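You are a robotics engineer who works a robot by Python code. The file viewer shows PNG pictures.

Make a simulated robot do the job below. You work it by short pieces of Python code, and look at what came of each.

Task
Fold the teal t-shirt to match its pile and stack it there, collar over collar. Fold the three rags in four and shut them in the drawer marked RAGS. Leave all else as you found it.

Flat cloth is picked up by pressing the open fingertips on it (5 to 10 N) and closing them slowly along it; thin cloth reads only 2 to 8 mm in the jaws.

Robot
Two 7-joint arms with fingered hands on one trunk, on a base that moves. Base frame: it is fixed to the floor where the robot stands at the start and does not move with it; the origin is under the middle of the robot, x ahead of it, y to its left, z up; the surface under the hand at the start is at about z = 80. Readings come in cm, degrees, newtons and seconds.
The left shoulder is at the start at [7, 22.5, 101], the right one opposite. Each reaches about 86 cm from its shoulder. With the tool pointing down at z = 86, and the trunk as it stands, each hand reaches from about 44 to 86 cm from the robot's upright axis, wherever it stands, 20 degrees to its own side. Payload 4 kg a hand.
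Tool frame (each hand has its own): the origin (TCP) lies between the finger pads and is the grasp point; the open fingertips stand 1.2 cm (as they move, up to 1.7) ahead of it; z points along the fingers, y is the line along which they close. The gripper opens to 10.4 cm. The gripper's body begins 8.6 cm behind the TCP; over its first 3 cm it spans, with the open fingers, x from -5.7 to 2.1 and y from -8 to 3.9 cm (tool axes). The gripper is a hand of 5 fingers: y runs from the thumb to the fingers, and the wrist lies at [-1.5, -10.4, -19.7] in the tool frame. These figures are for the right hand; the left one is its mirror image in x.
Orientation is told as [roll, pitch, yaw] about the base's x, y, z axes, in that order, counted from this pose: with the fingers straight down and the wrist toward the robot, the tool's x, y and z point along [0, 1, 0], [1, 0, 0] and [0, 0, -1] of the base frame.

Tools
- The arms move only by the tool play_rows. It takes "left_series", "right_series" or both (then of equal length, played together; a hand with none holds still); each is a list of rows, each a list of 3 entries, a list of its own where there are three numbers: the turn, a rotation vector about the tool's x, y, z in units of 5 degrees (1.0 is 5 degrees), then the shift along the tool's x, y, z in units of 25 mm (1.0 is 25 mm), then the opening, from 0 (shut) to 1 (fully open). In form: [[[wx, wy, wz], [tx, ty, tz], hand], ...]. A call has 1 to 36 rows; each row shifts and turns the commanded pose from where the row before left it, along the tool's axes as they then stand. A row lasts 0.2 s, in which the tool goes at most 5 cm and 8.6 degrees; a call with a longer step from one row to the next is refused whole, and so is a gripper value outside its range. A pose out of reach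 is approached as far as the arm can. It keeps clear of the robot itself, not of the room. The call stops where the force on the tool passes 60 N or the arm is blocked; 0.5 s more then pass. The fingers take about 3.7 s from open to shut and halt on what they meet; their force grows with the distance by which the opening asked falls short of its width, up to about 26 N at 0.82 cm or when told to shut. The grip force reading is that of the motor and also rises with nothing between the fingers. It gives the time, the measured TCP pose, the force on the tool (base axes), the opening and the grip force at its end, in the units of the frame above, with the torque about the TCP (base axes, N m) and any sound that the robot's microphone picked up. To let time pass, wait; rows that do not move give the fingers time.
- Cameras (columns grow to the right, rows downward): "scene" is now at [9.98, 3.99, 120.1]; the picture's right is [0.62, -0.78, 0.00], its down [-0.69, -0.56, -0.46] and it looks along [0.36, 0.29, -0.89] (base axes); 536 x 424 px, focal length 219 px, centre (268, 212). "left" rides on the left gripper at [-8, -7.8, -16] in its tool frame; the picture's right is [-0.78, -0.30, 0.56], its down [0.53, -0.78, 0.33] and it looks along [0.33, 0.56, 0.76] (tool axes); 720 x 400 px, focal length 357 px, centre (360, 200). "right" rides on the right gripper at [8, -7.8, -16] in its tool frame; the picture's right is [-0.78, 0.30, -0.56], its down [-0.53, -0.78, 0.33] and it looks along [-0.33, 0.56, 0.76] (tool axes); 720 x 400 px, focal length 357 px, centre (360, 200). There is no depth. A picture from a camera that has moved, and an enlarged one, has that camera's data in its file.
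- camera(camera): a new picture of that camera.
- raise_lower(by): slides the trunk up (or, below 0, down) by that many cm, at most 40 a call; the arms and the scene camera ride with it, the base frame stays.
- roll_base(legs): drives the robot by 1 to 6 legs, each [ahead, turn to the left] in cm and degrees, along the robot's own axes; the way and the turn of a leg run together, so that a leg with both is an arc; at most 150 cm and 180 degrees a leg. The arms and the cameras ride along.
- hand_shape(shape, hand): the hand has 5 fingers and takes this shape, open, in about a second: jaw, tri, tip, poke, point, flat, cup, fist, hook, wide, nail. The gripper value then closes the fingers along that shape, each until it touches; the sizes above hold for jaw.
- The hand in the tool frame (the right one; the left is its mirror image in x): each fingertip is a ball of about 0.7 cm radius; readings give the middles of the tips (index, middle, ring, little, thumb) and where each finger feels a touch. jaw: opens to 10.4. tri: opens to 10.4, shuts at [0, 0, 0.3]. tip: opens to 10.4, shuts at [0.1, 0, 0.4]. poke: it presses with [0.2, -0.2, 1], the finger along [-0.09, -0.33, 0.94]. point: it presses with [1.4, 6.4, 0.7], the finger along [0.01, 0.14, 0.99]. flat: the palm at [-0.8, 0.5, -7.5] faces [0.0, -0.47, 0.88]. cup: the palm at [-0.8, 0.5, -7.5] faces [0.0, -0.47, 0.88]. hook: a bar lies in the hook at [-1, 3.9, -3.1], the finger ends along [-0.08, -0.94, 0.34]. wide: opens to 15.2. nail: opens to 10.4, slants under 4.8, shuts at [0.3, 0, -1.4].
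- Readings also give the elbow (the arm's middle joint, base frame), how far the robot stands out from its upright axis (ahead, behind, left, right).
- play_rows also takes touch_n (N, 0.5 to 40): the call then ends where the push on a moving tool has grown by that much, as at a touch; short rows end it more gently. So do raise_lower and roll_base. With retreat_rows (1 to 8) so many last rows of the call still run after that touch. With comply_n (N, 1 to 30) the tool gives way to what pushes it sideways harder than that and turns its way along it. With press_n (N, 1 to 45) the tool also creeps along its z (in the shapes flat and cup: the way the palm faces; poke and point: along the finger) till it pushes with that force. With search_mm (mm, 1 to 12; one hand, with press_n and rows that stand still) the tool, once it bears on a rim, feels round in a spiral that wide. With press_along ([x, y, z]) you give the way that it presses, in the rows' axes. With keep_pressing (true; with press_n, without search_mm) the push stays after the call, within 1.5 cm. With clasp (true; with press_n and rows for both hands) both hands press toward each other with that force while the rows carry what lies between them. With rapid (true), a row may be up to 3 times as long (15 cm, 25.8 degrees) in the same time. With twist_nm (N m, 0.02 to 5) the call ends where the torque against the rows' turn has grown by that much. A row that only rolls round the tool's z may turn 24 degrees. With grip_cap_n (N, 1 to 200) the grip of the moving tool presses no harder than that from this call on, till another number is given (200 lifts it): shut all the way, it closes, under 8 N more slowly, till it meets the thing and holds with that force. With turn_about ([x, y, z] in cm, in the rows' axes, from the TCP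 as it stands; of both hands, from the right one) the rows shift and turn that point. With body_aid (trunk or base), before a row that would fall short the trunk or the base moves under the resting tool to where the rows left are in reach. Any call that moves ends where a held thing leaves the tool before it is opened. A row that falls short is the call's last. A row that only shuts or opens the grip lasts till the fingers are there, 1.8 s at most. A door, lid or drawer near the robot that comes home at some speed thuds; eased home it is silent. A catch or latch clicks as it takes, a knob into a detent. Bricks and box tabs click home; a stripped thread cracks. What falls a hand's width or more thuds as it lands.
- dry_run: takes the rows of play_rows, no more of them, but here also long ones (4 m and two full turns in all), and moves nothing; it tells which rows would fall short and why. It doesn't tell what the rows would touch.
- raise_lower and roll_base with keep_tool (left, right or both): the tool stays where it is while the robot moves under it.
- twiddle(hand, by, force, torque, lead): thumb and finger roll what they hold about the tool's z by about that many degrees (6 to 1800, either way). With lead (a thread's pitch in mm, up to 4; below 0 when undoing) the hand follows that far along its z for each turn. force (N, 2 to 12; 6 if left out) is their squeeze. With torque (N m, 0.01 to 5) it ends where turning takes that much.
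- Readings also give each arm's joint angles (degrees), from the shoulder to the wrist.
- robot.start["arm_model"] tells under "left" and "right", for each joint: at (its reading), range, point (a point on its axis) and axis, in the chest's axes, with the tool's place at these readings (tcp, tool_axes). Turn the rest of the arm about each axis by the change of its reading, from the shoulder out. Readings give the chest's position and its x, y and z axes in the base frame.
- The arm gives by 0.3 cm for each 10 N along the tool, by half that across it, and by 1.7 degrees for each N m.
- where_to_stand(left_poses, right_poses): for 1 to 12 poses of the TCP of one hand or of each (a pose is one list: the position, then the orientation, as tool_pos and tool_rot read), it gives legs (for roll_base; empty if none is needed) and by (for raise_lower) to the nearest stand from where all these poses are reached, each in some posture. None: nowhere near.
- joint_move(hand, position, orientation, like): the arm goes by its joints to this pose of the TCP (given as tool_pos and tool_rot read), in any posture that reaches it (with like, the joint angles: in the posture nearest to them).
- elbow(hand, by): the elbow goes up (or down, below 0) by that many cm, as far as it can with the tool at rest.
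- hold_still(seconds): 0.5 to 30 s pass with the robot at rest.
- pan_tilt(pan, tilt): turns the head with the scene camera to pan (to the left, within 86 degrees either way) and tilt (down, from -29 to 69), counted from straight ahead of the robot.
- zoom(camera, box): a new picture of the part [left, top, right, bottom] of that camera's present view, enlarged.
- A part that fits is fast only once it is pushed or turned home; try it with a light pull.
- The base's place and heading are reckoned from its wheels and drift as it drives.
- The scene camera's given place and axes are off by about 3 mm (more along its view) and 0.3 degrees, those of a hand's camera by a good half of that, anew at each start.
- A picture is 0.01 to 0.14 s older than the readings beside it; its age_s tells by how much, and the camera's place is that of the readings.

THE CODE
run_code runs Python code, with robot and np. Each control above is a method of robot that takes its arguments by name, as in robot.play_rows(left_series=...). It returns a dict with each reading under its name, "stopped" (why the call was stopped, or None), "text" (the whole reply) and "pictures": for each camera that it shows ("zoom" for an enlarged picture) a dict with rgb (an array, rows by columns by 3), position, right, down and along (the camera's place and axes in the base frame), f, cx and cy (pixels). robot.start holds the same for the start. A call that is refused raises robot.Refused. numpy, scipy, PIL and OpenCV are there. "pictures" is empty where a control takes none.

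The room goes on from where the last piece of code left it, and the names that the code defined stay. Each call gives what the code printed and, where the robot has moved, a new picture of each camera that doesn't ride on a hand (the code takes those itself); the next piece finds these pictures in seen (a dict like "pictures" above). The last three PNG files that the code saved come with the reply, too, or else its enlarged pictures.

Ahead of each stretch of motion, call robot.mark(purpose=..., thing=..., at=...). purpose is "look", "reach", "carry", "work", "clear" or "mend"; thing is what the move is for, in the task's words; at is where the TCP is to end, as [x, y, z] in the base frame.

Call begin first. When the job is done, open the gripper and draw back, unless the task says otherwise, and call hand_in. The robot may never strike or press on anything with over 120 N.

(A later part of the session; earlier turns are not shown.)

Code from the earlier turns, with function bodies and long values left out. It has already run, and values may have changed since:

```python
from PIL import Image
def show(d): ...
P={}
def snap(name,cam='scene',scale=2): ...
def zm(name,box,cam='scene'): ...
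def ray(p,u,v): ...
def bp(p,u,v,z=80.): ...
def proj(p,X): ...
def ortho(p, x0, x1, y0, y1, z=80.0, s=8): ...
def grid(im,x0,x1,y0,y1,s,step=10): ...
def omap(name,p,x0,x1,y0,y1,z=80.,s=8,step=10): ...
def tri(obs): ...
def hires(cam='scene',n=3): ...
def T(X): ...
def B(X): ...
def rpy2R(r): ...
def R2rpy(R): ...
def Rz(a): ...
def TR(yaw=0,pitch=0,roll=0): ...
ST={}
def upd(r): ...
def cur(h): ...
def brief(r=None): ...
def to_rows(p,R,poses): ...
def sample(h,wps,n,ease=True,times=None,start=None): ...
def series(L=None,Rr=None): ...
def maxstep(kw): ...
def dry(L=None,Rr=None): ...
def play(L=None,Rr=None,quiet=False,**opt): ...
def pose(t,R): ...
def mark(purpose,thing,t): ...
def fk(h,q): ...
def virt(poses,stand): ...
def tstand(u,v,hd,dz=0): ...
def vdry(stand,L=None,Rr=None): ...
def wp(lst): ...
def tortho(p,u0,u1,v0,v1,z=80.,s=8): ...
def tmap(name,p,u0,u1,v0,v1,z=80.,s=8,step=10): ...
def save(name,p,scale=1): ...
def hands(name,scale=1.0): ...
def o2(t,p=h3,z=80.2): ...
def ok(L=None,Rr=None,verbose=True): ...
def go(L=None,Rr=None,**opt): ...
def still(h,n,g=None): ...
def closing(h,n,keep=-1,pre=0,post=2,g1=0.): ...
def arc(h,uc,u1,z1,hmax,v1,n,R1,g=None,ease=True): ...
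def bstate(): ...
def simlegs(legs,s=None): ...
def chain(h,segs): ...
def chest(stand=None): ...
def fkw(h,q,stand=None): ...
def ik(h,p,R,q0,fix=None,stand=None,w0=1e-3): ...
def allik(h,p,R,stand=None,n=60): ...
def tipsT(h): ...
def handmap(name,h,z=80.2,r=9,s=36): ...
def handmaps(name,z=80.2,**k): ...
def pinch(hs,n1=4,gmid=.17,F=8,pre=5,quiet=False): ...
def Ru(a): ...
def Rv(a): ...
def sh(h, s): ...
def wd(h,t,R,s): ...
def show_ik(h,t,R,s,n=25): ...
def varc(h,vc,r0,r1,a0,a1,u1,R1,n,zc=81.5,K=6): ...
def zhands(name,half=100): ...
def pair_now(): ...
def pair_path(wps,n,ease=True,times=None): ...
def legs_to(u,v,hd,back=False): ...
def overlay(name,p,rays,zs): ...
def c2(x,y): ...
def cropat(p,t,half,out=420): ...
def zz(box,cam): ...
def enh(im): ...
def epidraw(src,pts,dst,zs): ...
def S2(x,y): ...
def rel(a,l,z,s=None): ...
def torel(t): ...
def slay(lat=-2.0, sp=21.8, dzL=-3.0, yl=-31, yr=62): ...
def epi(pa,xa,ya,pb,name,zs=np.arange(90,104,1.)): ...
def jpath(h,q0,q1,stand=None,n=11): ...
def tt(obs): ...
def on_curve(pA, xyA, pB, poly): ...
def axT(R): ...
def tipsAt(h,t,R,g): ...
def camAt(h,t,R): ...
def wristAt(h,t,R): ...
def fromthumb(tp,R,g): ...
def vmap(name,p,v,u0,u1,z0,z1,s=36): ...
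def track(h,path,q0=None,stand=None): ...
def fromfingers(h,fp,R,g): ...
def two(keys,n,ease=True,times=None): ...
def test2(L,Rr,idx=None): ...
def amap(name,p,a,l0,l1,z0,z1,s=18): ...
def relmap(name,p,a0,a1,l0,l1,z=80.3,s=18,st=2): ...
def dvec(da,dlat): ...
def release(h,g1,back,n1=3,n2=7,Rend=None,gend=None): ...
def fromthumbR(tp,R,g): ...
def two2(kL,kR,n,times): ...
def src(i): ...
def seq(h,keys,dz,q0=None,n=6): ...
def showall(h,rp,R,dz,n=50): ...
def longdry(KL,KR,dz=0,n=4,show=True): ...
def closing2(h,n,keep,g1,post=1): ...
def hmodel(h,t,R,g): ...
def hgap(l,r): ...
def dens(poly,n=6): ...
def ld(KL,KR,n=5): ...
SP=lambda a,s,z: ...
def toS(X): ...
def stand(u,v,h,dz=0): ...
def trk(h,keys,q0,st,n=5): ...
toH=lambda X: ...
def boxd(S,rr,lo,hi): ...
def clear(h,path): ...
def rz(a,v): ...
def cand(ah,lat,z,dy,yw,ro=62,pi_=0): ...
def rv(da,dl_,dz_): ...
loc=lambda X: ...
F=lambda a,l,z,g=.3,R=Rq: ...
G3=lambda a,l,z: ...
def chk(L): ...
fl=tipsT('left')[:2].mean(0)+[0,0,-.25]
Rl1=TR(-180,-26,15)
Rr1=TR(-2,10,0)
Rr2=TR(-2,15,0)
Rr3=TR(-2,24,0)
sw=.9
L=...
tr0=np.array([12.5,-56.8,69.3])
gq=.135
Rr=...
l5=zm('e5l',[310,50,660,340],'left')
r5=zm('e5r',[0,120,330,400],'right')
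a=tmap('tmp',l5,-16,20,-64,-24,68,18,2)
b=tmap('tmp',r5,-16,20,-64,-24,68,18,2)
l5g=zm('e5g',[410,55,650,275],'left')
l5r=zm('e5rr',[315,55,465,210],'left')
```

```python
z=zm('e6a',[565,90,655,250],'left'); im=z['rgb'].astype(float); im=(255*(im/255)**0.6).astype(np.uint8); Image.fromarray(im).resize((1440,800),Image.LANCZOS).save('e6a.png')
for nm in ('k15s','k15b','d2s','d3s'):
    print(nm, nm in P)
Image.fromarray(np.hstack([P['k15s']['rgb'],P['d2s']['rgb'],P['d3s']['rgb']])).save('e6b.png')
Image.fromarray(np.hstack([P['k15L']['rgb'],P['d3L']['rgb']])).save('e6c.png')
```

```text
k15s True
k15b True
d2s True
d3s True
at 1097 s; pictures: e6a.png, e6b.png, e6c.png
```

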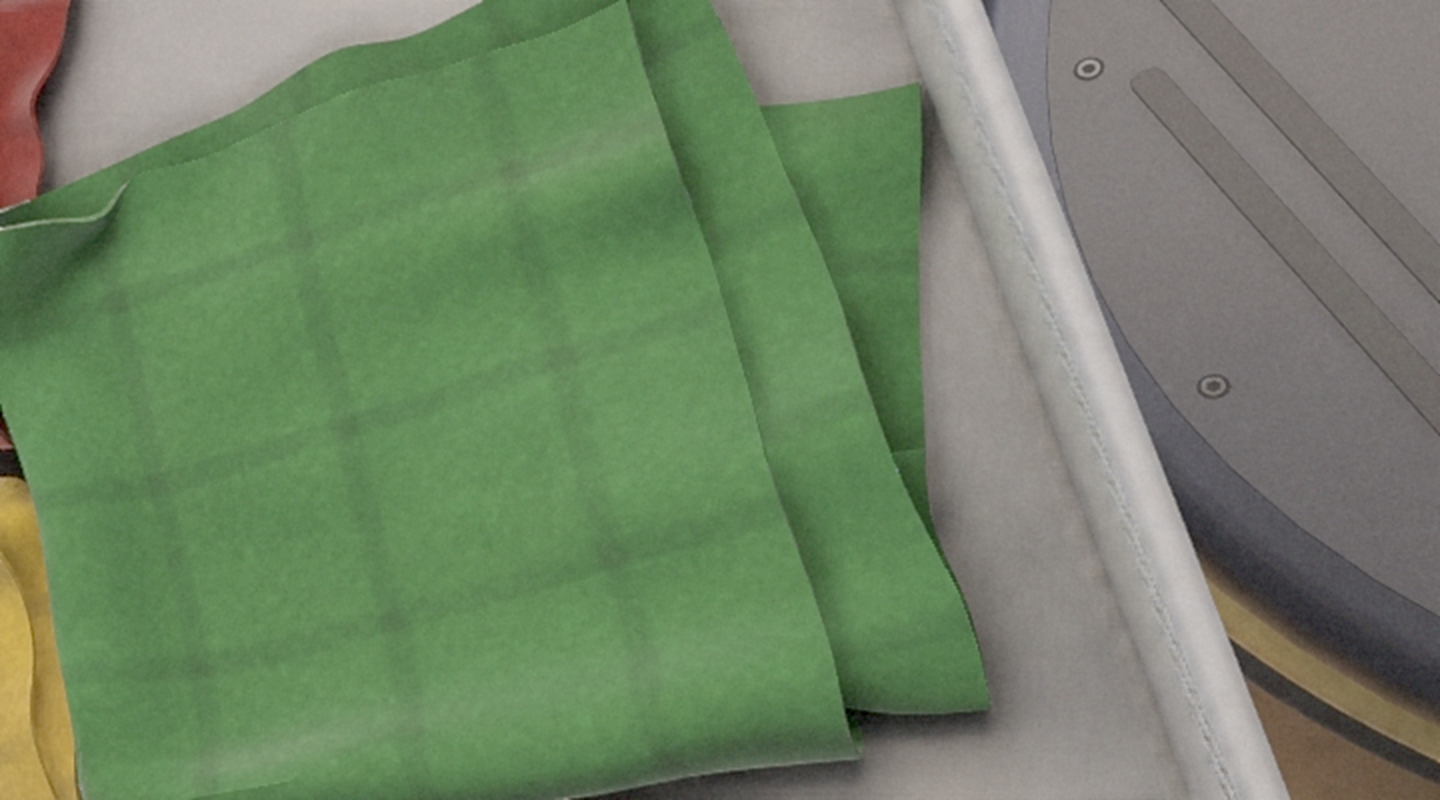

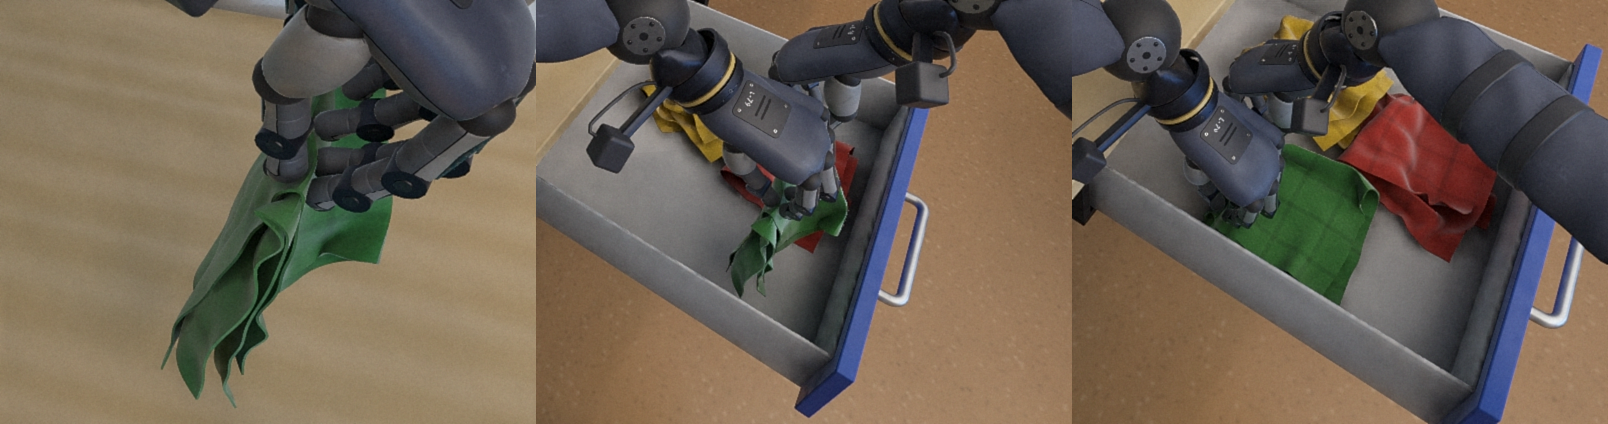

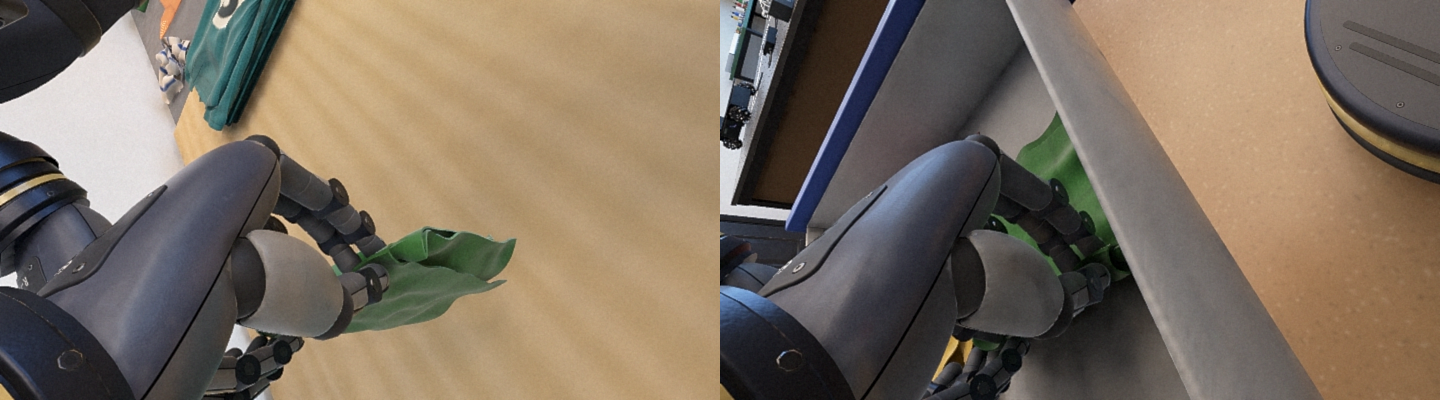

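```python
K0=np.array([11.5,-30.2,0]); K1=np.array([10.6,-43.8,0]); ca=(K1-K0)/np.linalg.norm(K1-K0); cn=np.array([-ca[1],ca[0],0]); cyaw=np.degrees(np.arctan2(ca[1],ca[0])); print(cyaw,cn)
RLp=TR(-181,2,12); RRp=TR(-5,-3,6)
gl=np.array([9.8,-32.0,69.6]); gr=np.array([10.0,-40.3,69.5]); gL,gR=.37,.42
print(tipsAt('left',gl,RLp,gL).round(1),tipsAt('right',gr,RRp,gR).round(1),hgap((gl,RLp,gL),(gr,RRp,gR)),hgap((gl,RLp,0),(gr,RRp,0)))
L=sample('left',[((9.5,-33.5,84),TR(-174,-6,11),.33),((9.2,-32,78),TR(-181,-5,12),gL),((9.4,-32,73),TR(-181,-2,12),gL)],16)
Rr=sample('right',[((6,-47,84),TR(-7,4,3),.35),((9.5,-41,78),TR(-5,-2,6),gR),(gr+[0,0,3.5],RRp,gR)],16)
print(test2(L,Rr),clear('left',L),clear('right',Rr),min(hgap((T(a[0]),a[1],a[2]),(T(b[0]),b[1],b[2]))[0] for a,b in zip(L,Rr)))
print(clear('left',[(B(gl-[0,0,1.1]),RLp,gL)]),clear('right',[(B(gr-[0,0,1.1]),RRp,gR)]))
```

```text
-93.78611203538159 [ 1.   -0.07  0.  ]
[[  7.2 -31.4  69.2]
 [  7.1 -33.1  69.5]
 [  7.  -34.6  70.3]
 [  7.2 -35.8  72. ]
 [ 12.5 -32.1  69.3]] [[ 12.9 -39.9  69.1]
 [ 12.8 -41.6  68.8]
 [ 12.7 -43.3  69.1]
 [ 12.6 -44.9  70.4]
 [  7.  -40.   69.4]] (np.float64(2.3), np.int64(24), np.int64(31)) (np.float64(2.4), np.int64(24), np.int64(31))
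left [[74, 45, -79, 124, 81, -64, -20], [68, 47, -82, 127, 77, -59, -29], [61, 48, -86, 122, 74, -51, -40], [58, 48, -87, 120, 74, -48, -43]] elb z [103, 101, 98, 98] maxerr 0.0
right [[71, 37, -77, 98, 84, -51, -10], [71, 31, -81, 101, 77, -53, 1], [66, 24, -86, 98, 72, -52, 4], [64, 23, -88, 95, 70, -50, 3]] elb z [102, 101, 98, 96] maxerr 0.0
True {'table': 2.5, 'lwall': 2.7, 'rwall': 22.5, 'front': 17.4, 'floor': 4.7} {'table': 2.5, 'lwall': 12.3, 'rwall': 10.3, 'front': 13.6, 'floor': 4.6} 2.3
{'table': -0.8, 'lwall': 1.6, 'rwall': 26.6, 'front': 18.3, 'floor': 0.4} {'table': 3.8, 'lwall': 8.6, 'rwall': 16.0, 'front': 14.0, 'floor': -0.0}
at 1097 s; pictures: scene
```

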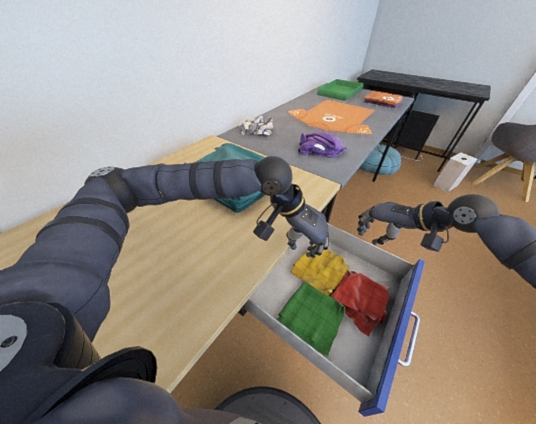

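```python
for yl,pl_,rl,rr_ in [(-172,1,8,0),(-170,2,8,-2),(-168,3,9,-2),(-174,0,7,-2)]:
    RLp=TR(yl,pl_,rl); RRp=TR(-4,-3,rr_); a=gl-[0,0,1.1]; b=gr-[0,0,1.1]
    print((yl,pl_,rl,rr_),clear('left',[(B(a),RLp,gL)]),clear('right',[(B(b),RRp,gR)])['floor'],hgap((a,RLp,gL),(b,RRp,gR))[0],hgap((a-[1,0,0],RLp,0),(b-[1,0,0],RRp,0))[0])
    print(tipsAt('left',a,RLp,gL).round(1)[[0,1,2,4]].tolist(),tipsAt('right',b,RRp,gR).round(1)[[0,1,2,4]].tolist())
```

```text
(-172, 1, 8, 0) {'table': 0.6, 'lwall': 1.7, 'rwall': 25.7, 'front': 18.1, 'floor': 0.4} 0.1 0.9 1.1
[[7.1, -31.8, 68.1], [7.3, -33.5, 68.3], [7.5, -35.1, 68.9], [12.5, -31.7, 68.2]] [[12.9, -39.9, 67.9], [12.8, -41.6, 67.8], [12.8, -43.3, 68.2], [7.0, -40.1, 68.3]]
(-170, 2, 8, -2) {'table': 0.6, 'lwall': 1.4, 'rwall': 25.6, 'front': 18.1, 'floor': 0.4} 0.1 0.7 0.9
[[7.1, -31.9, 68.2], [7.4, -33.6, 68.3], [7.6, -35.2, 69.0], [12.5, -31.6, 68.2]] [[12.9, -39.9, 67.9], [12.8, -41.6, 67.9], [12.8, -43.3, 68.3], [7.0, -40.1, 68.3]]
(-168, 3, 9, -2) {'table': 0.5, 'lwall': 1.0, 'rwall': 25.6, 'front': 18.1, 'floor': 0.3} 0.1 0.7 1.0
[[7.1, -32.0, 68.2], [7.4, -33.7, 68.4], [7.7, -35.2, 69.1], [12.5, -31.5, 68.1]] [[12.9, -39.9, 67.9], [12.8, -41.6, 67.9], [12.8, -43.3, 68.3], [7.0, -40.1, 68.3]]
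(-174, 0, 7, -2) {'table': 0.8, 'lwall': 2.1, 'rwall': 25.8, 'front': 18.0, 'floor': 0.3} 0.1 0.7 0.9
[[7.1, -31.7, 68.1], [7.3, -33.4, 68.2], [7.4, -35.0, 68.8], [12.5, -31.7, 68.3]] [[12.9, -39.9, 67.9], [12.8, -41.6, 67.9], [12.8, -43.3, 68.3], [7.0, -40.1, 68.3]]
at 1097 s; pictures: none, as the robot has not moved
```

```python
RLp=TR(-175,0,9); RRp=TR(-4,-3,-2)
gl=np.array([9.7,-31.7,69.6]); gr=np.array([10.0,-40.2,69.5])
a=gl-[0,0,1.1]; b=gr-[0,0,1.1]
print(clear('left',[(B(a),RLp,gL)]),hgap((a,RLp,gL),(b,RRp,gR))[0])
L=sample('left',[((9.5,-33.5,84),TR(-171,-6,9),.33),((9.3,-31.8,78),TR(-175,-4,9),gL),((9.5,-31.7,72.5),TR(-175,-1,9),gL)],16)
Rr=sample('right',[((6,-47,84),TR(-7,4,0),.35),((9.5,-41,78),TR(-4,-2,-1),gR),(gr+[0,0,3.],RRp,gR)],16)
print(test2(L,Rr),clear('left',L),clear('right',Rr),min(hgap((T(a[0]),a[1],a[2]),(T(b[0]),b[1],b[2]))[0] for a,b in zip(L,Rr)))
mark('mend','green rag',gr)
r=go(L,Rr)
a=handmap(None,'left',68.,r=10,s=30); b=handmap(None,'right',68.,r=10,s=30)
Image.fromarray(np.hstack([a,b])).save('g1m.png')
hands('g1')
pz=zm('g1s',[240,230,370,360])
```

```text
{'table': 0.5, 'lwall': 1.6, 'rwall': 26.3, 'front': 17.9, 'floor': 0.3} 1.2
left [[73, 45, -79, 124, 80, -64, -18], [67, 48, -83, 127, 76, -58, -25], [60, 49, -86, 122, 73, -50, -33], [57, 49, -87, 120, 73, -47, -36]] elb z [103, 101, 98, 97] maxerr 0.0
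right [[72, 38, -77, 100, 82, -51, -8], [71, 30, -82, 104, 71, -54, 4], [66, 24, -88, 102, 61, -53, 9], [64, 23, -89, 99, 58, -51, 8]] elb z [102, 100, 97, 96] maxerr 0.0
True {'table': 2.4, 'lwall': 2.5, 'rwall': 22.5, 'front': 17.5, 'floor': 4.3} {'table': 2.5, 'lwall': 10.3, 'rwall': 10.3, 'front': 13.6, 'floor': 4.2} 1.2
t 1101.1 stopped None base [-7.38, 0.11, -54.0] chest z 110.28
  left T [  9.5  -31.65  72.54] rot [   8.8    0.9 -175. ] F [-1.4, 0.5, -0.4] w 3.71 ff 0.0 elb [ 44. -11.  98.] q [57, 49, -87, 120, 73, -47, -36]
  right T [  9.93 -40.17  72.43] rot [-2.2  2.9 -3.8] F [0.9, -0.4, 0.3] w 4.33 ff 0.1 elb [-30. -40.  96.] q [64, 23, -89, 100, 57, -51, 8]
  > left joints allow a turn about the tool's z of: [80.0, -160.0]
  > right joints allow a turn about the tool's z of: [80.0, -170.0]
at 1101 s; pictures: scene, g1m.png, g1.png, g1s.png
```

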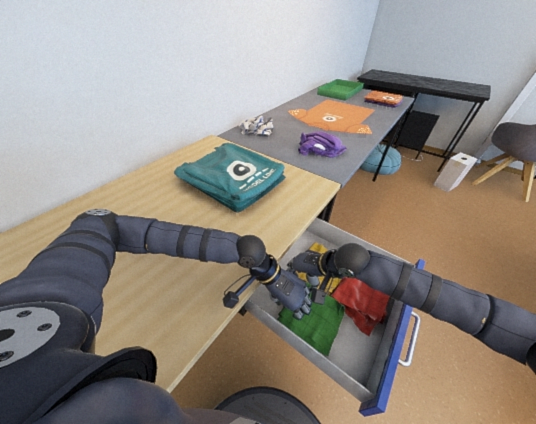

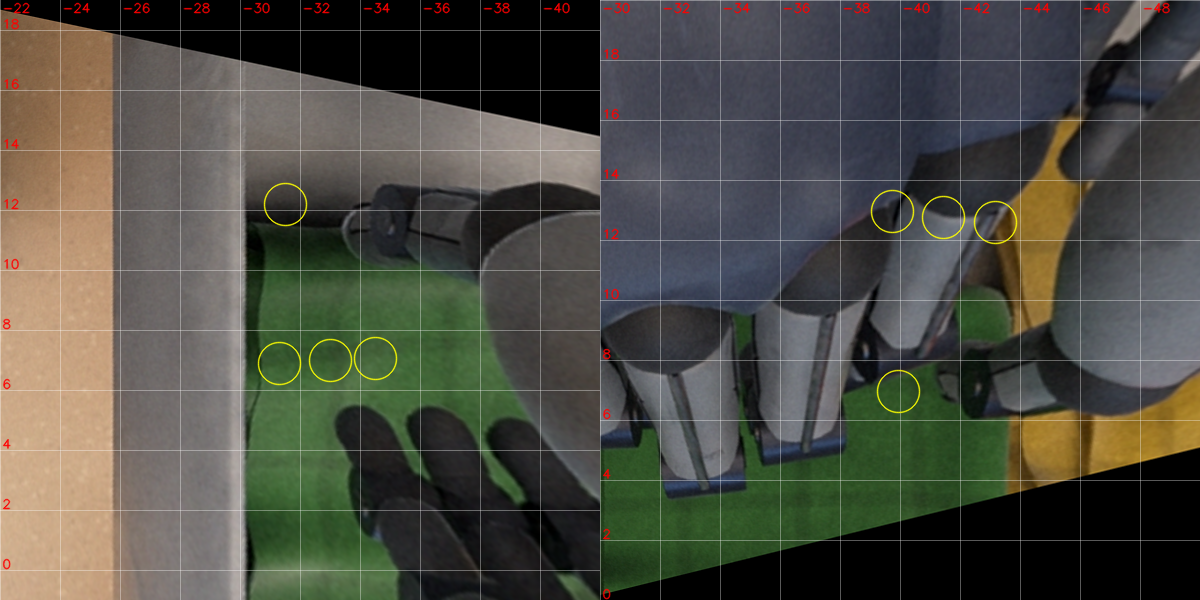

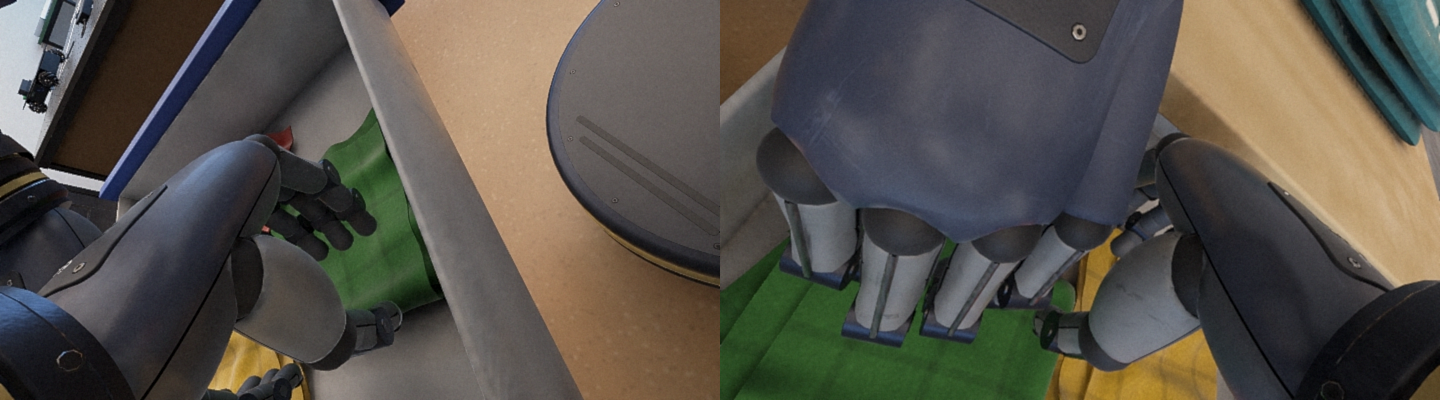

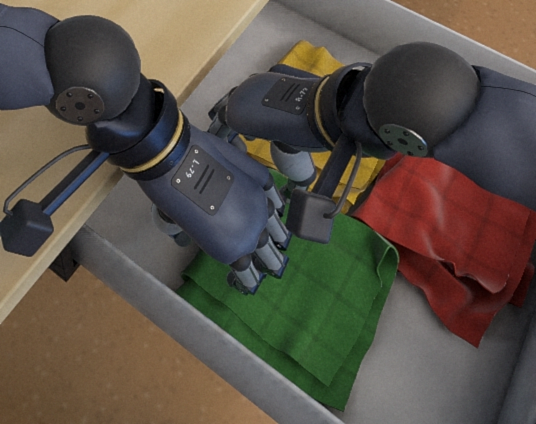

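```python
gl=np.array([9.9,-31.95,69.6]); gr=np.array([9.9,-40.35,69.5])
L=sample('left',[(gl,RLp,gL)],5); Rr=sample('right',[(gr,RRp,gR)],5)
r=go(L,Rr,quiet=True,touch_n=10)
print(ST['stopped'])
r=play(still('left',5),still('right',5),press_n=6,keep_pressing=True)
print(tipsT('left').round(1),tipsT('right').round(1))
hands('g2')
```

```text
None
t 1104.2 stopped None base [-7.38, 0.11, -54.0] chest z 110.37
  left T [  9.88 -32.14  68.76] rot [   8.9   -0.2 -175. ] F [0.3, 0.8, 0.6] w 3.76 ff 0.0 elb [ 44. -11.  96.] q [53, 48, -88, 114, 74, -42, -42]
  right T [  9.92 -40.39  68.5 ] rot [-2.2  2.8 -3.8] F [1.2, -1.0, 0.6] w 4.33 ff 0.0 elb [-30. -39.  95.] q [61, 22, -92, 95, 56, -46, 6]
  > left_mean force: [0.43, 1.11, 0.36]
  > left_still pressing with: 6
  > right_mean force: [0.4, -1.04, 0.37]
  > right_still pressing with: 6
  > left joints allow a turn about the tool's z of: [80.0, -170.0]
  > right joints allow a turn about the tool's z of: [80.0, -130.0]
[[  7.3 -31.8  68.3]
 [  7.3 -33.5  68.6]
 [  7.4 -35.   69.1]
 [  7.4 -36.4  70.6]
 [ 12.6 -32.   68.4]] [[ 12.9 -40.   67.9]
 [ 12.7 -41.7  68. ]
 [ 12.6 -43.4  68.3]
 [ 12.9 -44.8  69.7]
 [  6.9 -40.2  68.3]]
at 1104 s; pictures: scene, g2.png
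```

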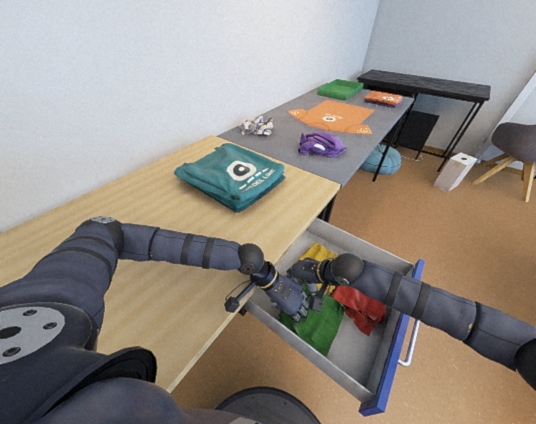

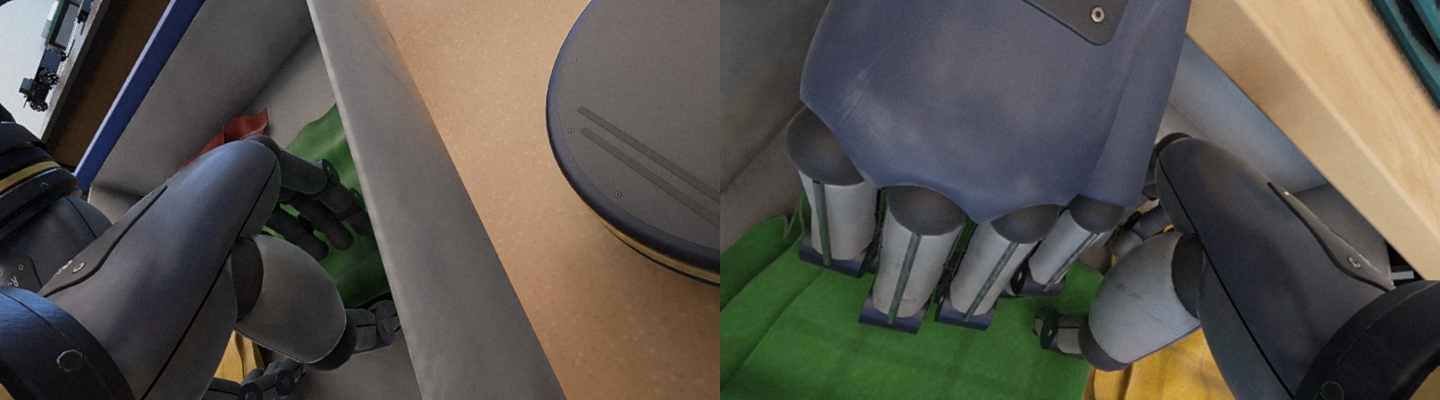

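```python
r=play(still('left',3),still('right',3),press_n=6,keep_pressing=True,quiet=True)
print(ST['left_force'],ST['right_force'],T(cur('left')[0]),T(cur('right')[0]))
r=play(closing2('left',4,0.5,.22),closing2('right',4,-0.7,.25),press_n=6,keep_pressing=True)
print(tipsT('left').round(1),tipsT('right').round(1))
a=zz([250,150,450,380],'left'); b=zz([230,150,480,380],'right')
Image.fromarray(np.hstack([a['rgb'],b['rgb']])).save('g3.png')
pz=zm('g3s',[270,285,350,365])
```

```text
[-0.3, 0.4, 4.9] [0.2, -1.5, 7.0] [  9.81 -32.17  68.55] [  9.94 -40.39  68.31]
t 1106.7 stopped None base [-7.38, 0.11, -54.0] chest z 110.39
  left T [  9.48 -32.2   68.44] rot [   9.1   -0.4 -174.9] F [-0.2, 0.4, 3.7] w 1.82 ff 5.4 elb [ 44. -11.  96.] q [53, 47, -88, 114, 73, -42, -42]
  right T [  9.37 -40.37  68.13] rot [-1.9  2.7 -3.8] F [2.5, -0.1, 7.8] w 1.75 ff 2.2 elb [-30. -39.  95.] q [60, 23, -92, 95, 56, -46, 6]
  > left_still pressing with: 6
  > right_still pressing with: 6
  > right_touch: [[0.94, 1.28, 1.09], -, -, -, -]
  > left joints allow a turn about the tool's z of: [80.0, -170.0]
  > right joints allow a turn about the tool's z of: [80.0, -140.0]
[[  8.1 -31.7  68. ]
 [  8.2 -33.5  68.4]
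 [  8.3 -35.   68.8]
 [  8.2 -36.3  70.3]
 [  9.9 -32.1  68.6]] [[ 10.7 -39.9  67.7]
 [ 10.9 -41.6  67.8]
 [ 10.4 -43.3  68.1]
 [ 10.6 -44.6  69.4]
 [  8.6 -40.3  68.2]]
at 1107 s; pictures: scene, g3.png, g3s.png
```

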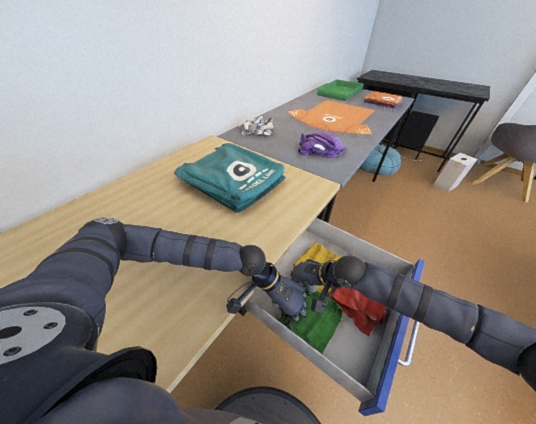

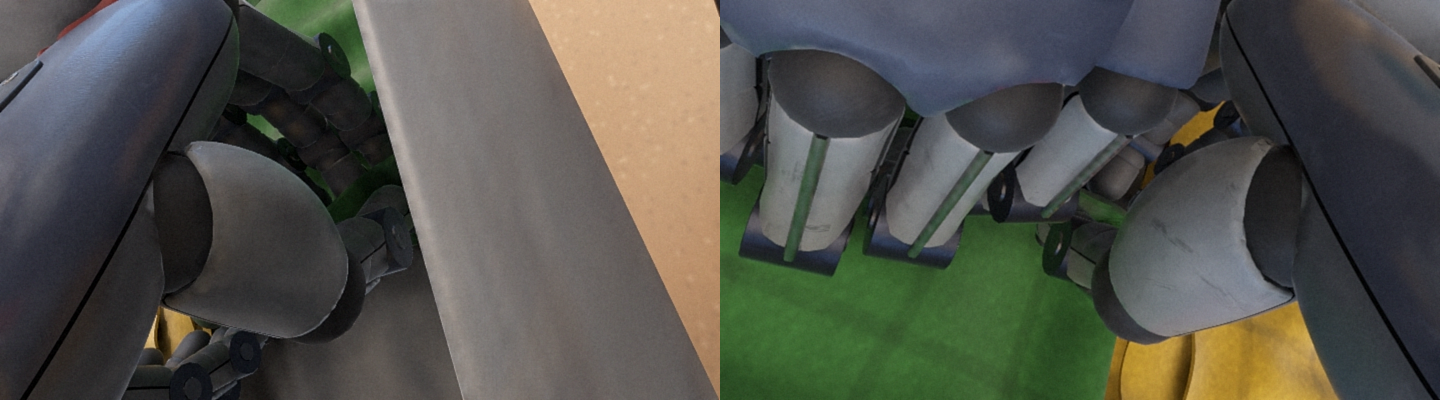

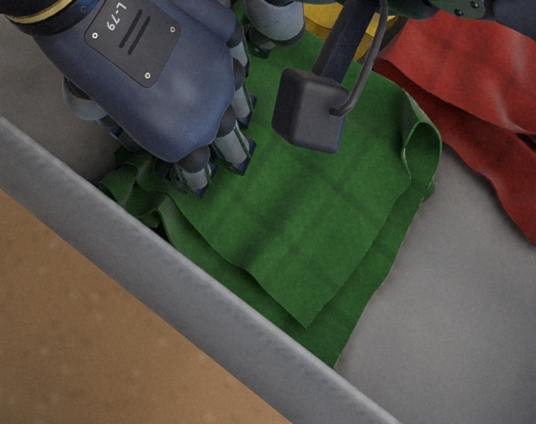

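```python
r=play(closing2('left',4,0.2,0,post=2),closing2('right',4,-0.2,0,post=2),press_n=4.5,quiet=True)
print(ST['left_gripper_width'],ST['right_gripper_width'],np.round(ST['left_fingertips'],2)[[0,1,4]],np.round(ST['right_fingertips'],2)[[0,1,4]])
pl=T(cur('left')[0]); pr=T(cur('right')[0]); print(pl,pr,np.linalg.norm(pl-pr))
assert ST['left_gripper_width']>.3 and ST['right_gripper_width']>.3
L=sample('left',[(pl+[-.8,0,4.8],TR(-177,-1,11),0)],6); Rr=sample('right',[(pr+[-.8,0,5.0],TR(-3,-2,-1),0)],6)
r=go(L,Rr)
a=zz([250,100,520,380],'left'); b=zz([150,150,480,400],'right')
Image.fromarray(np.hstack([a['rgb'],b['rgb']])).save('g4.png')
pz=zm('g4s',[270,280,355,365])
```

```text
0.85 0.74 [[-0.57  1.02  0.31]
 [ 1.09  1.13  0.34]
 [-0.02 -0.66  0.11]] [[ 0.59  0.95  0.33]
 [-1.09  1.04  0.3 ]
 [ 0.23 -0.51  0.08]]
[  9.22 -32.29  68.49] [  8.97 -40.32  68.23] 8.040702705609759
t 1111.9 stopped None base [-7.38, 0.11, -54.0] chest z 110.37
  left T [  8.4  -32.26  73.05] rot [  11.1    1.1 -176.9] F [-0.9, 0.0, -1.8] w 0.31 ff 16.8 elb [ 44. -12.  97.] q [57, 47, -86, 120, 71, -48, -36]
  right T [  8.2  -40.31  72.98] rot [-0.9  1.9 -3.3] F [2.0, -0.8, -0.6] w 0.43 ff 18.3 elb [-32. -40.  97.] q [64, 27, -89, 102, 60, -50, 6]
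  > left joints allow a turn about the tool's z of: [80.0, -160.0]
  > right joints allow a turn about the tool's z of: [80.0, -170.0]
at 1112 s; pictures: scene, g4.png, g4s.png
```

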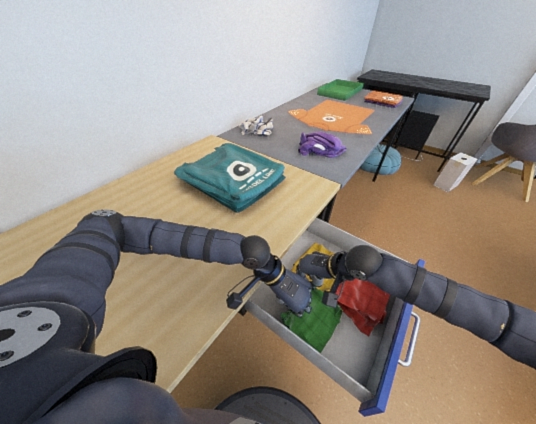

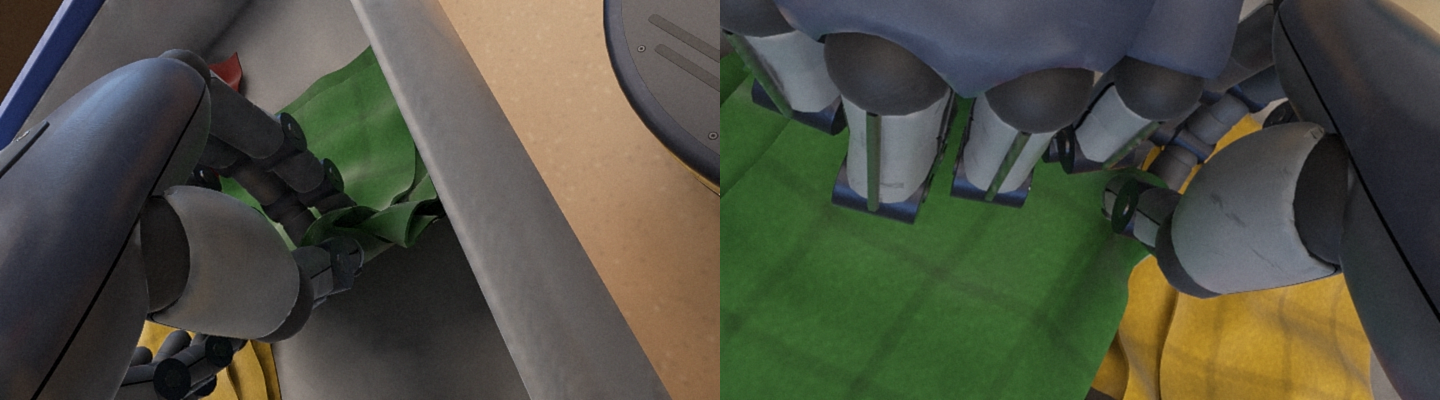

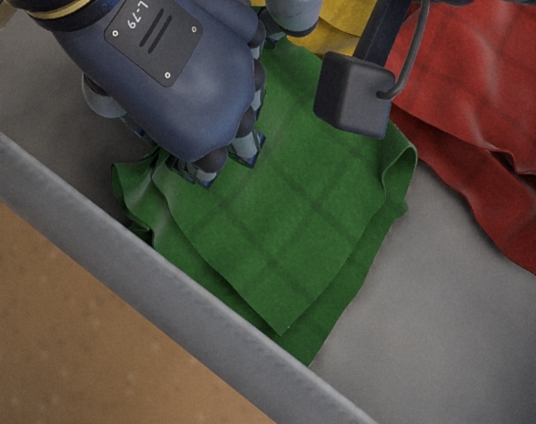

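```python
z=zm('g4a',[340,190,460,300],'left'); im=z['rgb'].astype(float); im=(255*(im/255)**0.55).astype(np.uint8); Image.fromarray(im).resize((1260,700),Image.LANCZOS).save('g4a.png')
z=zm('g4t',[278,300,318,340]); im=z['rgb'].astype(float); im=(255*(im/255)**0.55).astype(np.uint8); Image.fromarray(im).resize((1072,848),Image.LANCZOS).save('g4t.png')
```

```text
at 1114 s; pictures: g4a.png, g4t.png
```

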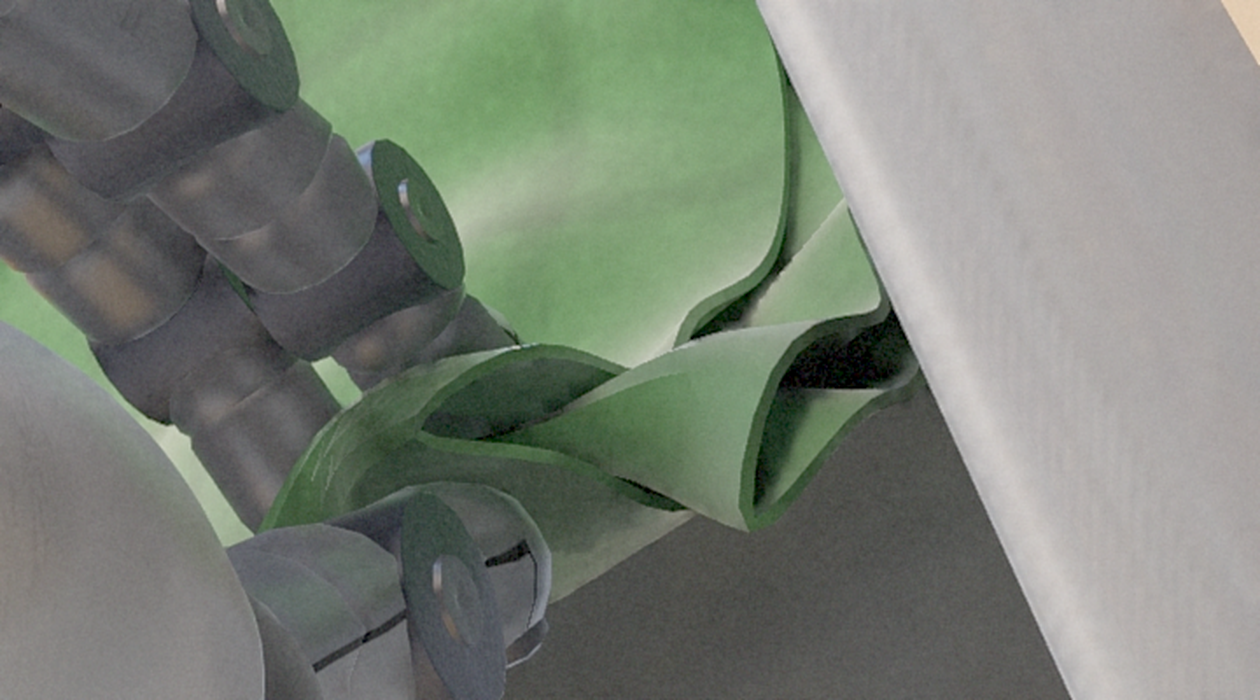

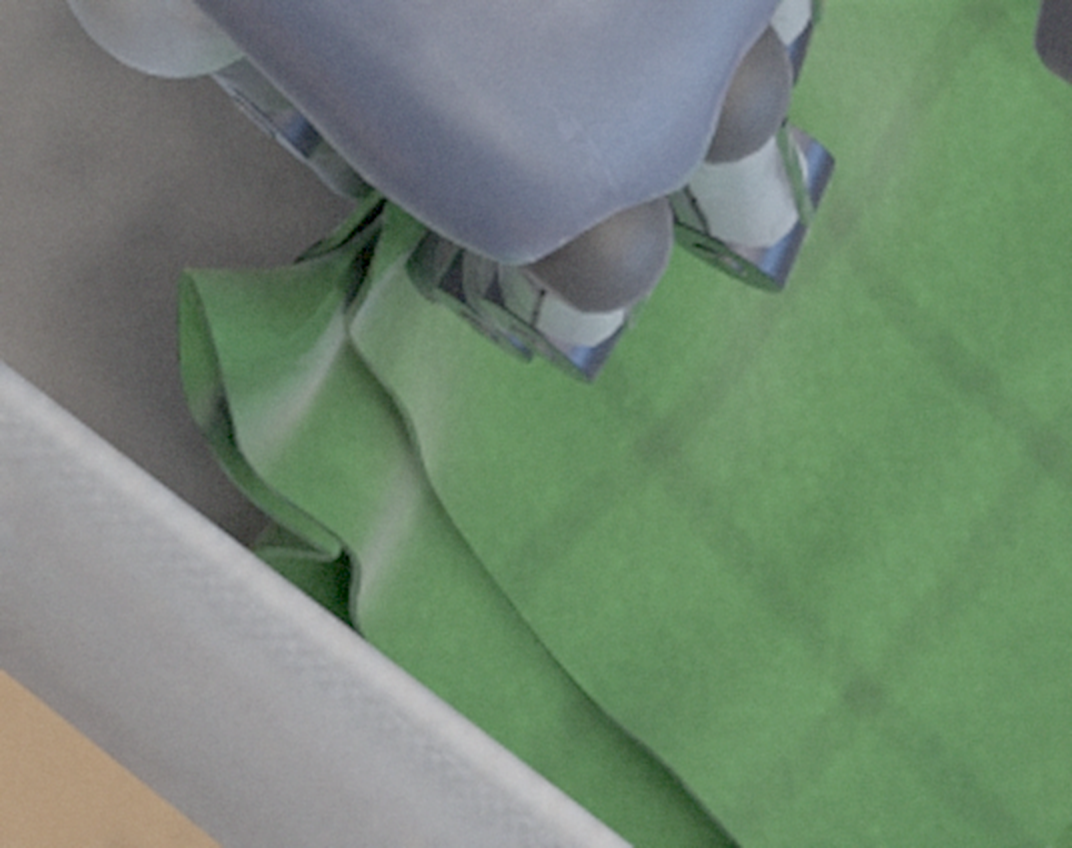

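```python
A_,S_=P['g4a'],P['g4t']
f1=720/1260; f2=.5
for nm,a,b in [('inner crease',(750,527),(186,272)),('L2 bump',(812,328),(243,455)),('L2 dip',(882,305),(335,535)),('L3 kink',(910,380),(340,555)),('outer apex',(420,432),(385,205)),('L1 hem',(690,320),(352,335)),('L4 hem',(680,510),(298,260))]:
    X=tt([(A_,a[0]*f1,a[1]*f1),(S_,b[0]*f2,b[1]*f2)]); print(nm,X[0].round(1),np.round(X[1],0).tolist())
print(tipsT('left').round(1))
```

```text
inner crease [ 10.3 -29.4  73.2] [[-4.0, 3.0], [-0.0, 3.0]]
L2 bump [  8.8 -28.5  72.2] [[8.0, -7.0], [2.0, -6.0]]
L2 dip [  7.7 -29.3  69.4] [[5.0, -4.0], [1.0, -4.0]]
L3 kink [  7.8 -29.9  67.8] [[14.0, -12.0], [4.0, -13.0]]
outer apex [  8.6 -31.2  74.2] [[-1.0, 0.0], [0.0, 1.0]]
L1 hem [  8.3 -30.   72.4] [[-18.0, 15.0], [-3.0, 15.0]]
L4 hem [  9.4 -30.7  72. ] [[-6.0, 6.0], [-1.0, 5.0]]
[[  7.4 -31.9  72.5]
 [  7.6 -33.6  72.8]
 [  8.2 -35.   73.6]
 [  8.  -36.2  75.1]
 [  9.  -32.3  72.9]]
at 1114 s; pictures: none, as the robot has not moved
```

```python
pl=T(cur('left')[0]); pr=T(cur('right')[0])
ds=[np.array(d) for d in ([-2.5,-.2,5],[-6,-.6,10],[-9,-1.,13.5])]
L=sample('left',[(pl+d,R,0) for d,R in zip(ds,[TR(-178,1,12),TR(-179,4,13),TR(-180,6,13)])],12)
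Rr=sample('right',[(pr+d+[0,-.15,0],R,0) for d,R in zip(ds,[TR(-3,-3,0),TR(-2,-4,0),TR(-2,-5,0)])],12)
print(test2(L,Rr),clear('left',L),clear('right',Rr))
r=go(L,Rr)
hands('g5')
c=proj(seen['scene'],B([0,-35,80])); pz=zm('g5s',[int(c[0]-45),int(c[1]-40),int(c[0]+45),int(c[1]+40)])
z=zm('g5a',[330,180,550,330],'left'); im=z['rgb'].astype(float); im=(255*(im/255)**0.7).astype(np.uint8); Image.fromarray(im).save('g5a.png')
```

```text
left [[60, 46, -84, 124, 73, -50, -32], [64, 42, -81, 126, 75, -52, -28], [67, 37, -79, 126, 77, -54, -23], [68, 36, -78, 126, 77, -55, -22]] elb z [98, 99, 100, 100] maxerr 0.0
right [[68, 31, -87, 107, 66, -54, 5], [72, 35, -84, 112, 73, -58, 3], [76, 41, -82, 116, 79, -62, 1], [77, 42, -81, 117, 81, -63, 0]] elb z [99, 101, 104, 104] maxerr 0.0
True {'table': 3.8, 'lwall': 3.3, 'rwall': 26.2, 'front': 14.5, 'floor': 5.2} {'table': 5.7, 'lwall': 11.2, 'rwall': 17.3, 'front': 14.3, 'floor': 5.2}
t 1116.6 stopped None base [-7.38, 0.11, -54.0] chest z 110.37
  left T [ -0.54 -33.23  86.52] rot [  12.8   -6.  -179.9] F [1.4, 0.2, -1.7] w 0.26 ff 16.7 elb [ 41. -19. 100.] q [68, 36, -78, 126, 78, -55, -22]
  right T [ -0.82 -41.47  86.49] rot [-0.1  5.4 -1.8] F [-0.3, 0.5, -0.7] w 0.43 ff 17.5 elb [-40. -40. 105.] q [77, 42, -81, 117, 82, -63, 0]
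  > left joints allow a turn about the tool's z of: [100.0, -90.0]
  > right joints allow a turn about the tool's z of: [90.0, -180.0]
at 1117 s; pictures: scene, g5.png, g5s.png, g5a.png
```

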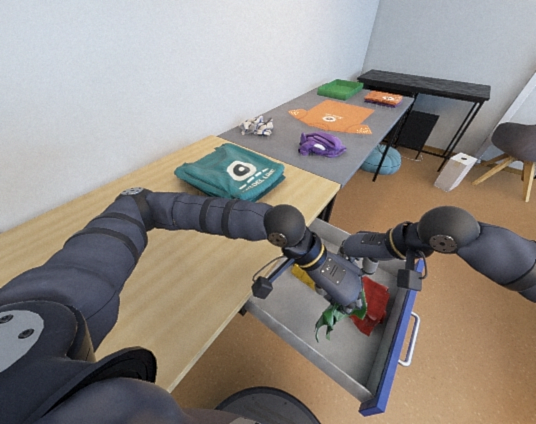

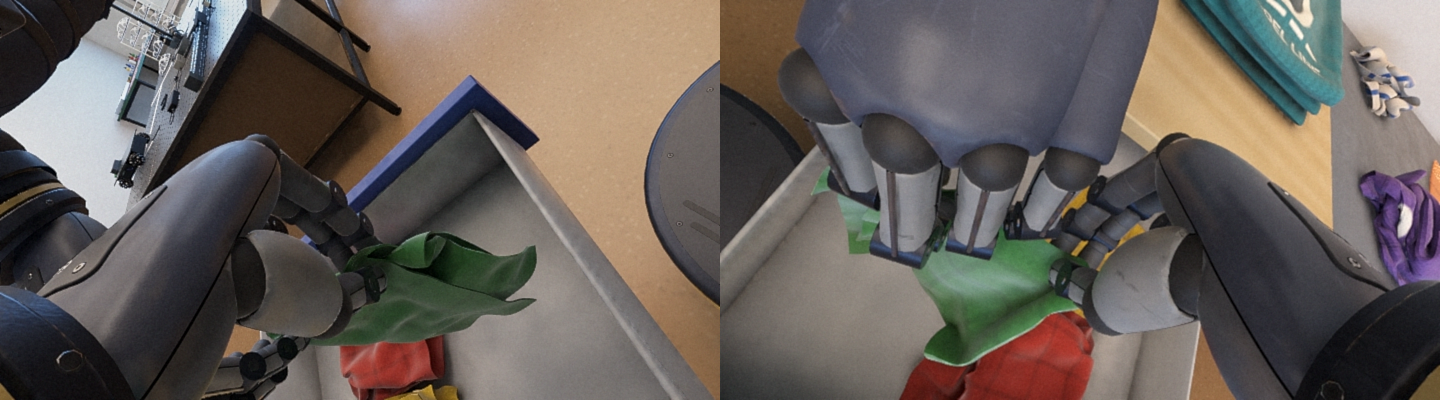

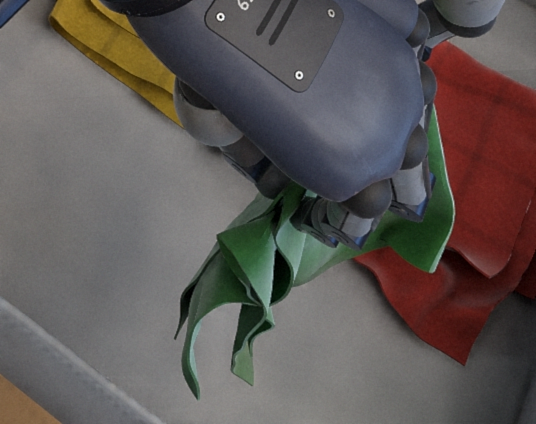

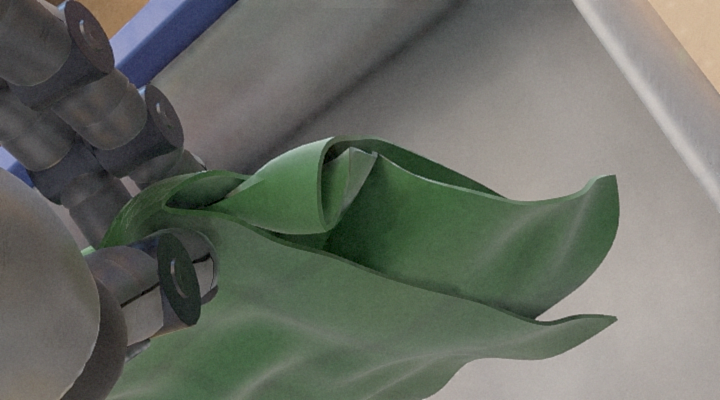

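```python
z=zm('g5t',[305,300,350,350]); im=z['rgb'].astype(float); im=(255*(im/255)**0.7).astype(np.uint8); Image.fromarray(im).resize((1072,848),Image.LANCZOS).save('g5t.png')
z=zm('g5b',[70,140,370,380],'right')
A_,S_=P['g5a'],P['g5s']
for nm,a,b in [('L4',(616,318),(175,337)),('L3',(615,176),(198,400)),('inner crease',(325,231),(218,237)),('L3 kink',(376,153),(262,305))]:
    X=tt([(A_,*a),(S_,*b)]); print(nm,X[0].round(1),np.round(X[1],0).tolist())
```

```text
L4 [  1.2 -30.3  74.1] [[-0.0, 0.0], [-0.0, 0.0]]
L3 [ -0.8 -27.7  76.7] [[1.0, -0.0], [0.0, -0.0]]
inner crease [  1.2 -30.   86.1] [[1.0, -0.0], [0.0, -0.0]]
L3 kink [ -1.2 -30.   83.1] [[-1.0, 0.0], [-0.0, 1.0]]
at 1117 s; pictures: g5t.png, g5b.png
```

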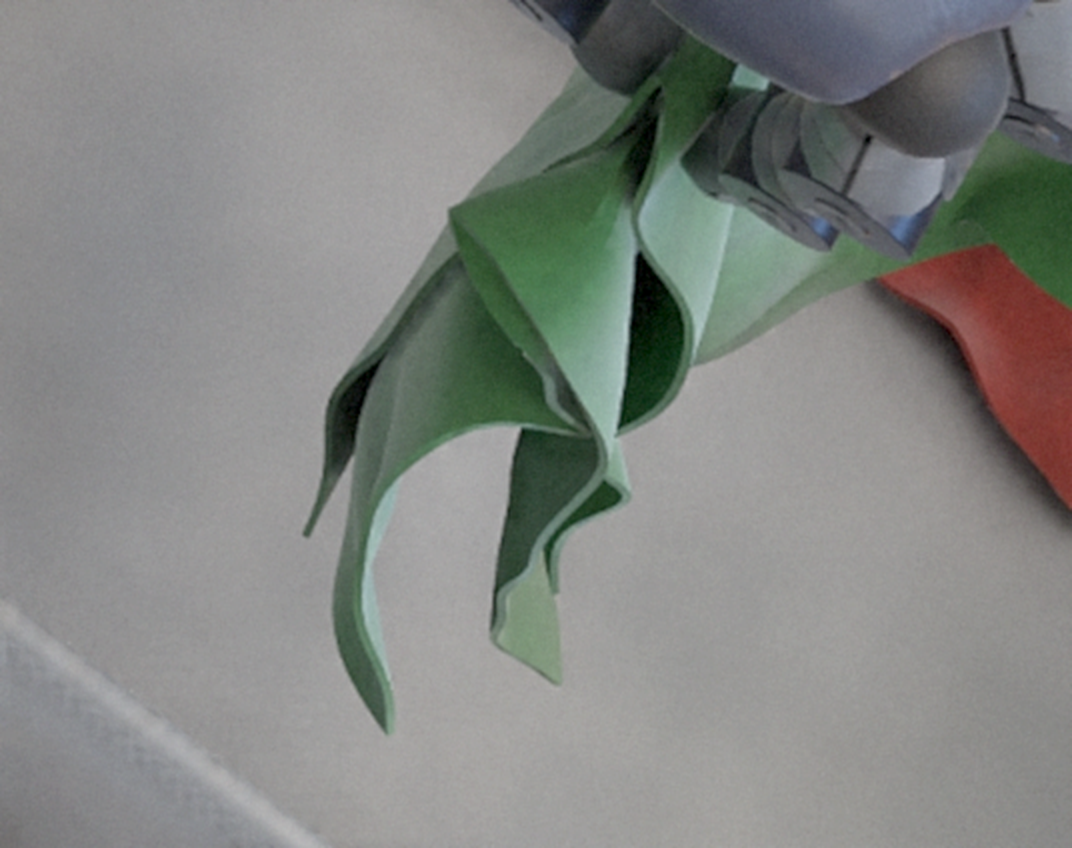

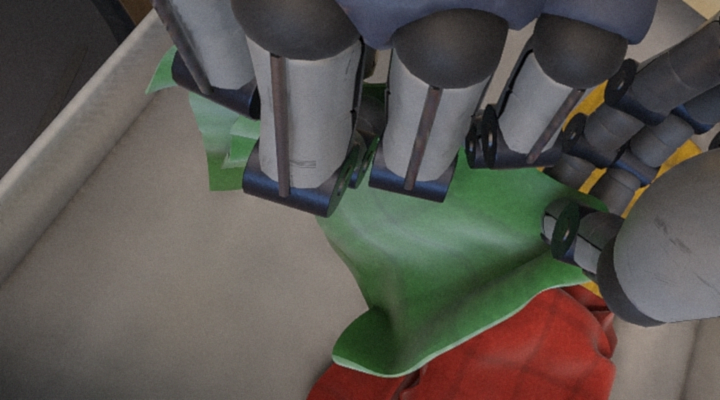

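```python
S_,B_=P['g5t'],P['g5b']
for nm,a,b in [('L2',(557,683),(210,190)),('L1',(555,593),(224,167)),('L3',(388,733),(147,93))]:
    X=tt([(S_,a[0]/2,a[1]/2),(B_,*b)]); print(nm,X[0].round(1),np.round(X[1],0).tolist())
X=tt([(P['g5s'],432,272),(B_,334,355)]); print('far top',X[0].round(1),np.round(X[1],0).tolist())
print(T(cur('left')[0]),T(cur('right')[0]))
```

```text
L2 [ -2.8 -31.4  71.5] [[10.0, 13.0], [8.0, -6.0]]
L1 [ -2.1 -31.5  74.1] [[8.0, 11.0], [7.0, -5.0]]
L3 [ -1.1 -27.9  75.7] [[9.0, 13.0], [9.0, -6.0]]
far top [ -7.1 -38.6  76.7] [[5.0, 5.0], [5.0, -6.0]]
[ -0.54 -33.23  86.52] [ -0.82 -41.47  86.49]
at 1117 s; pictures: none, as the robot has not moved
```

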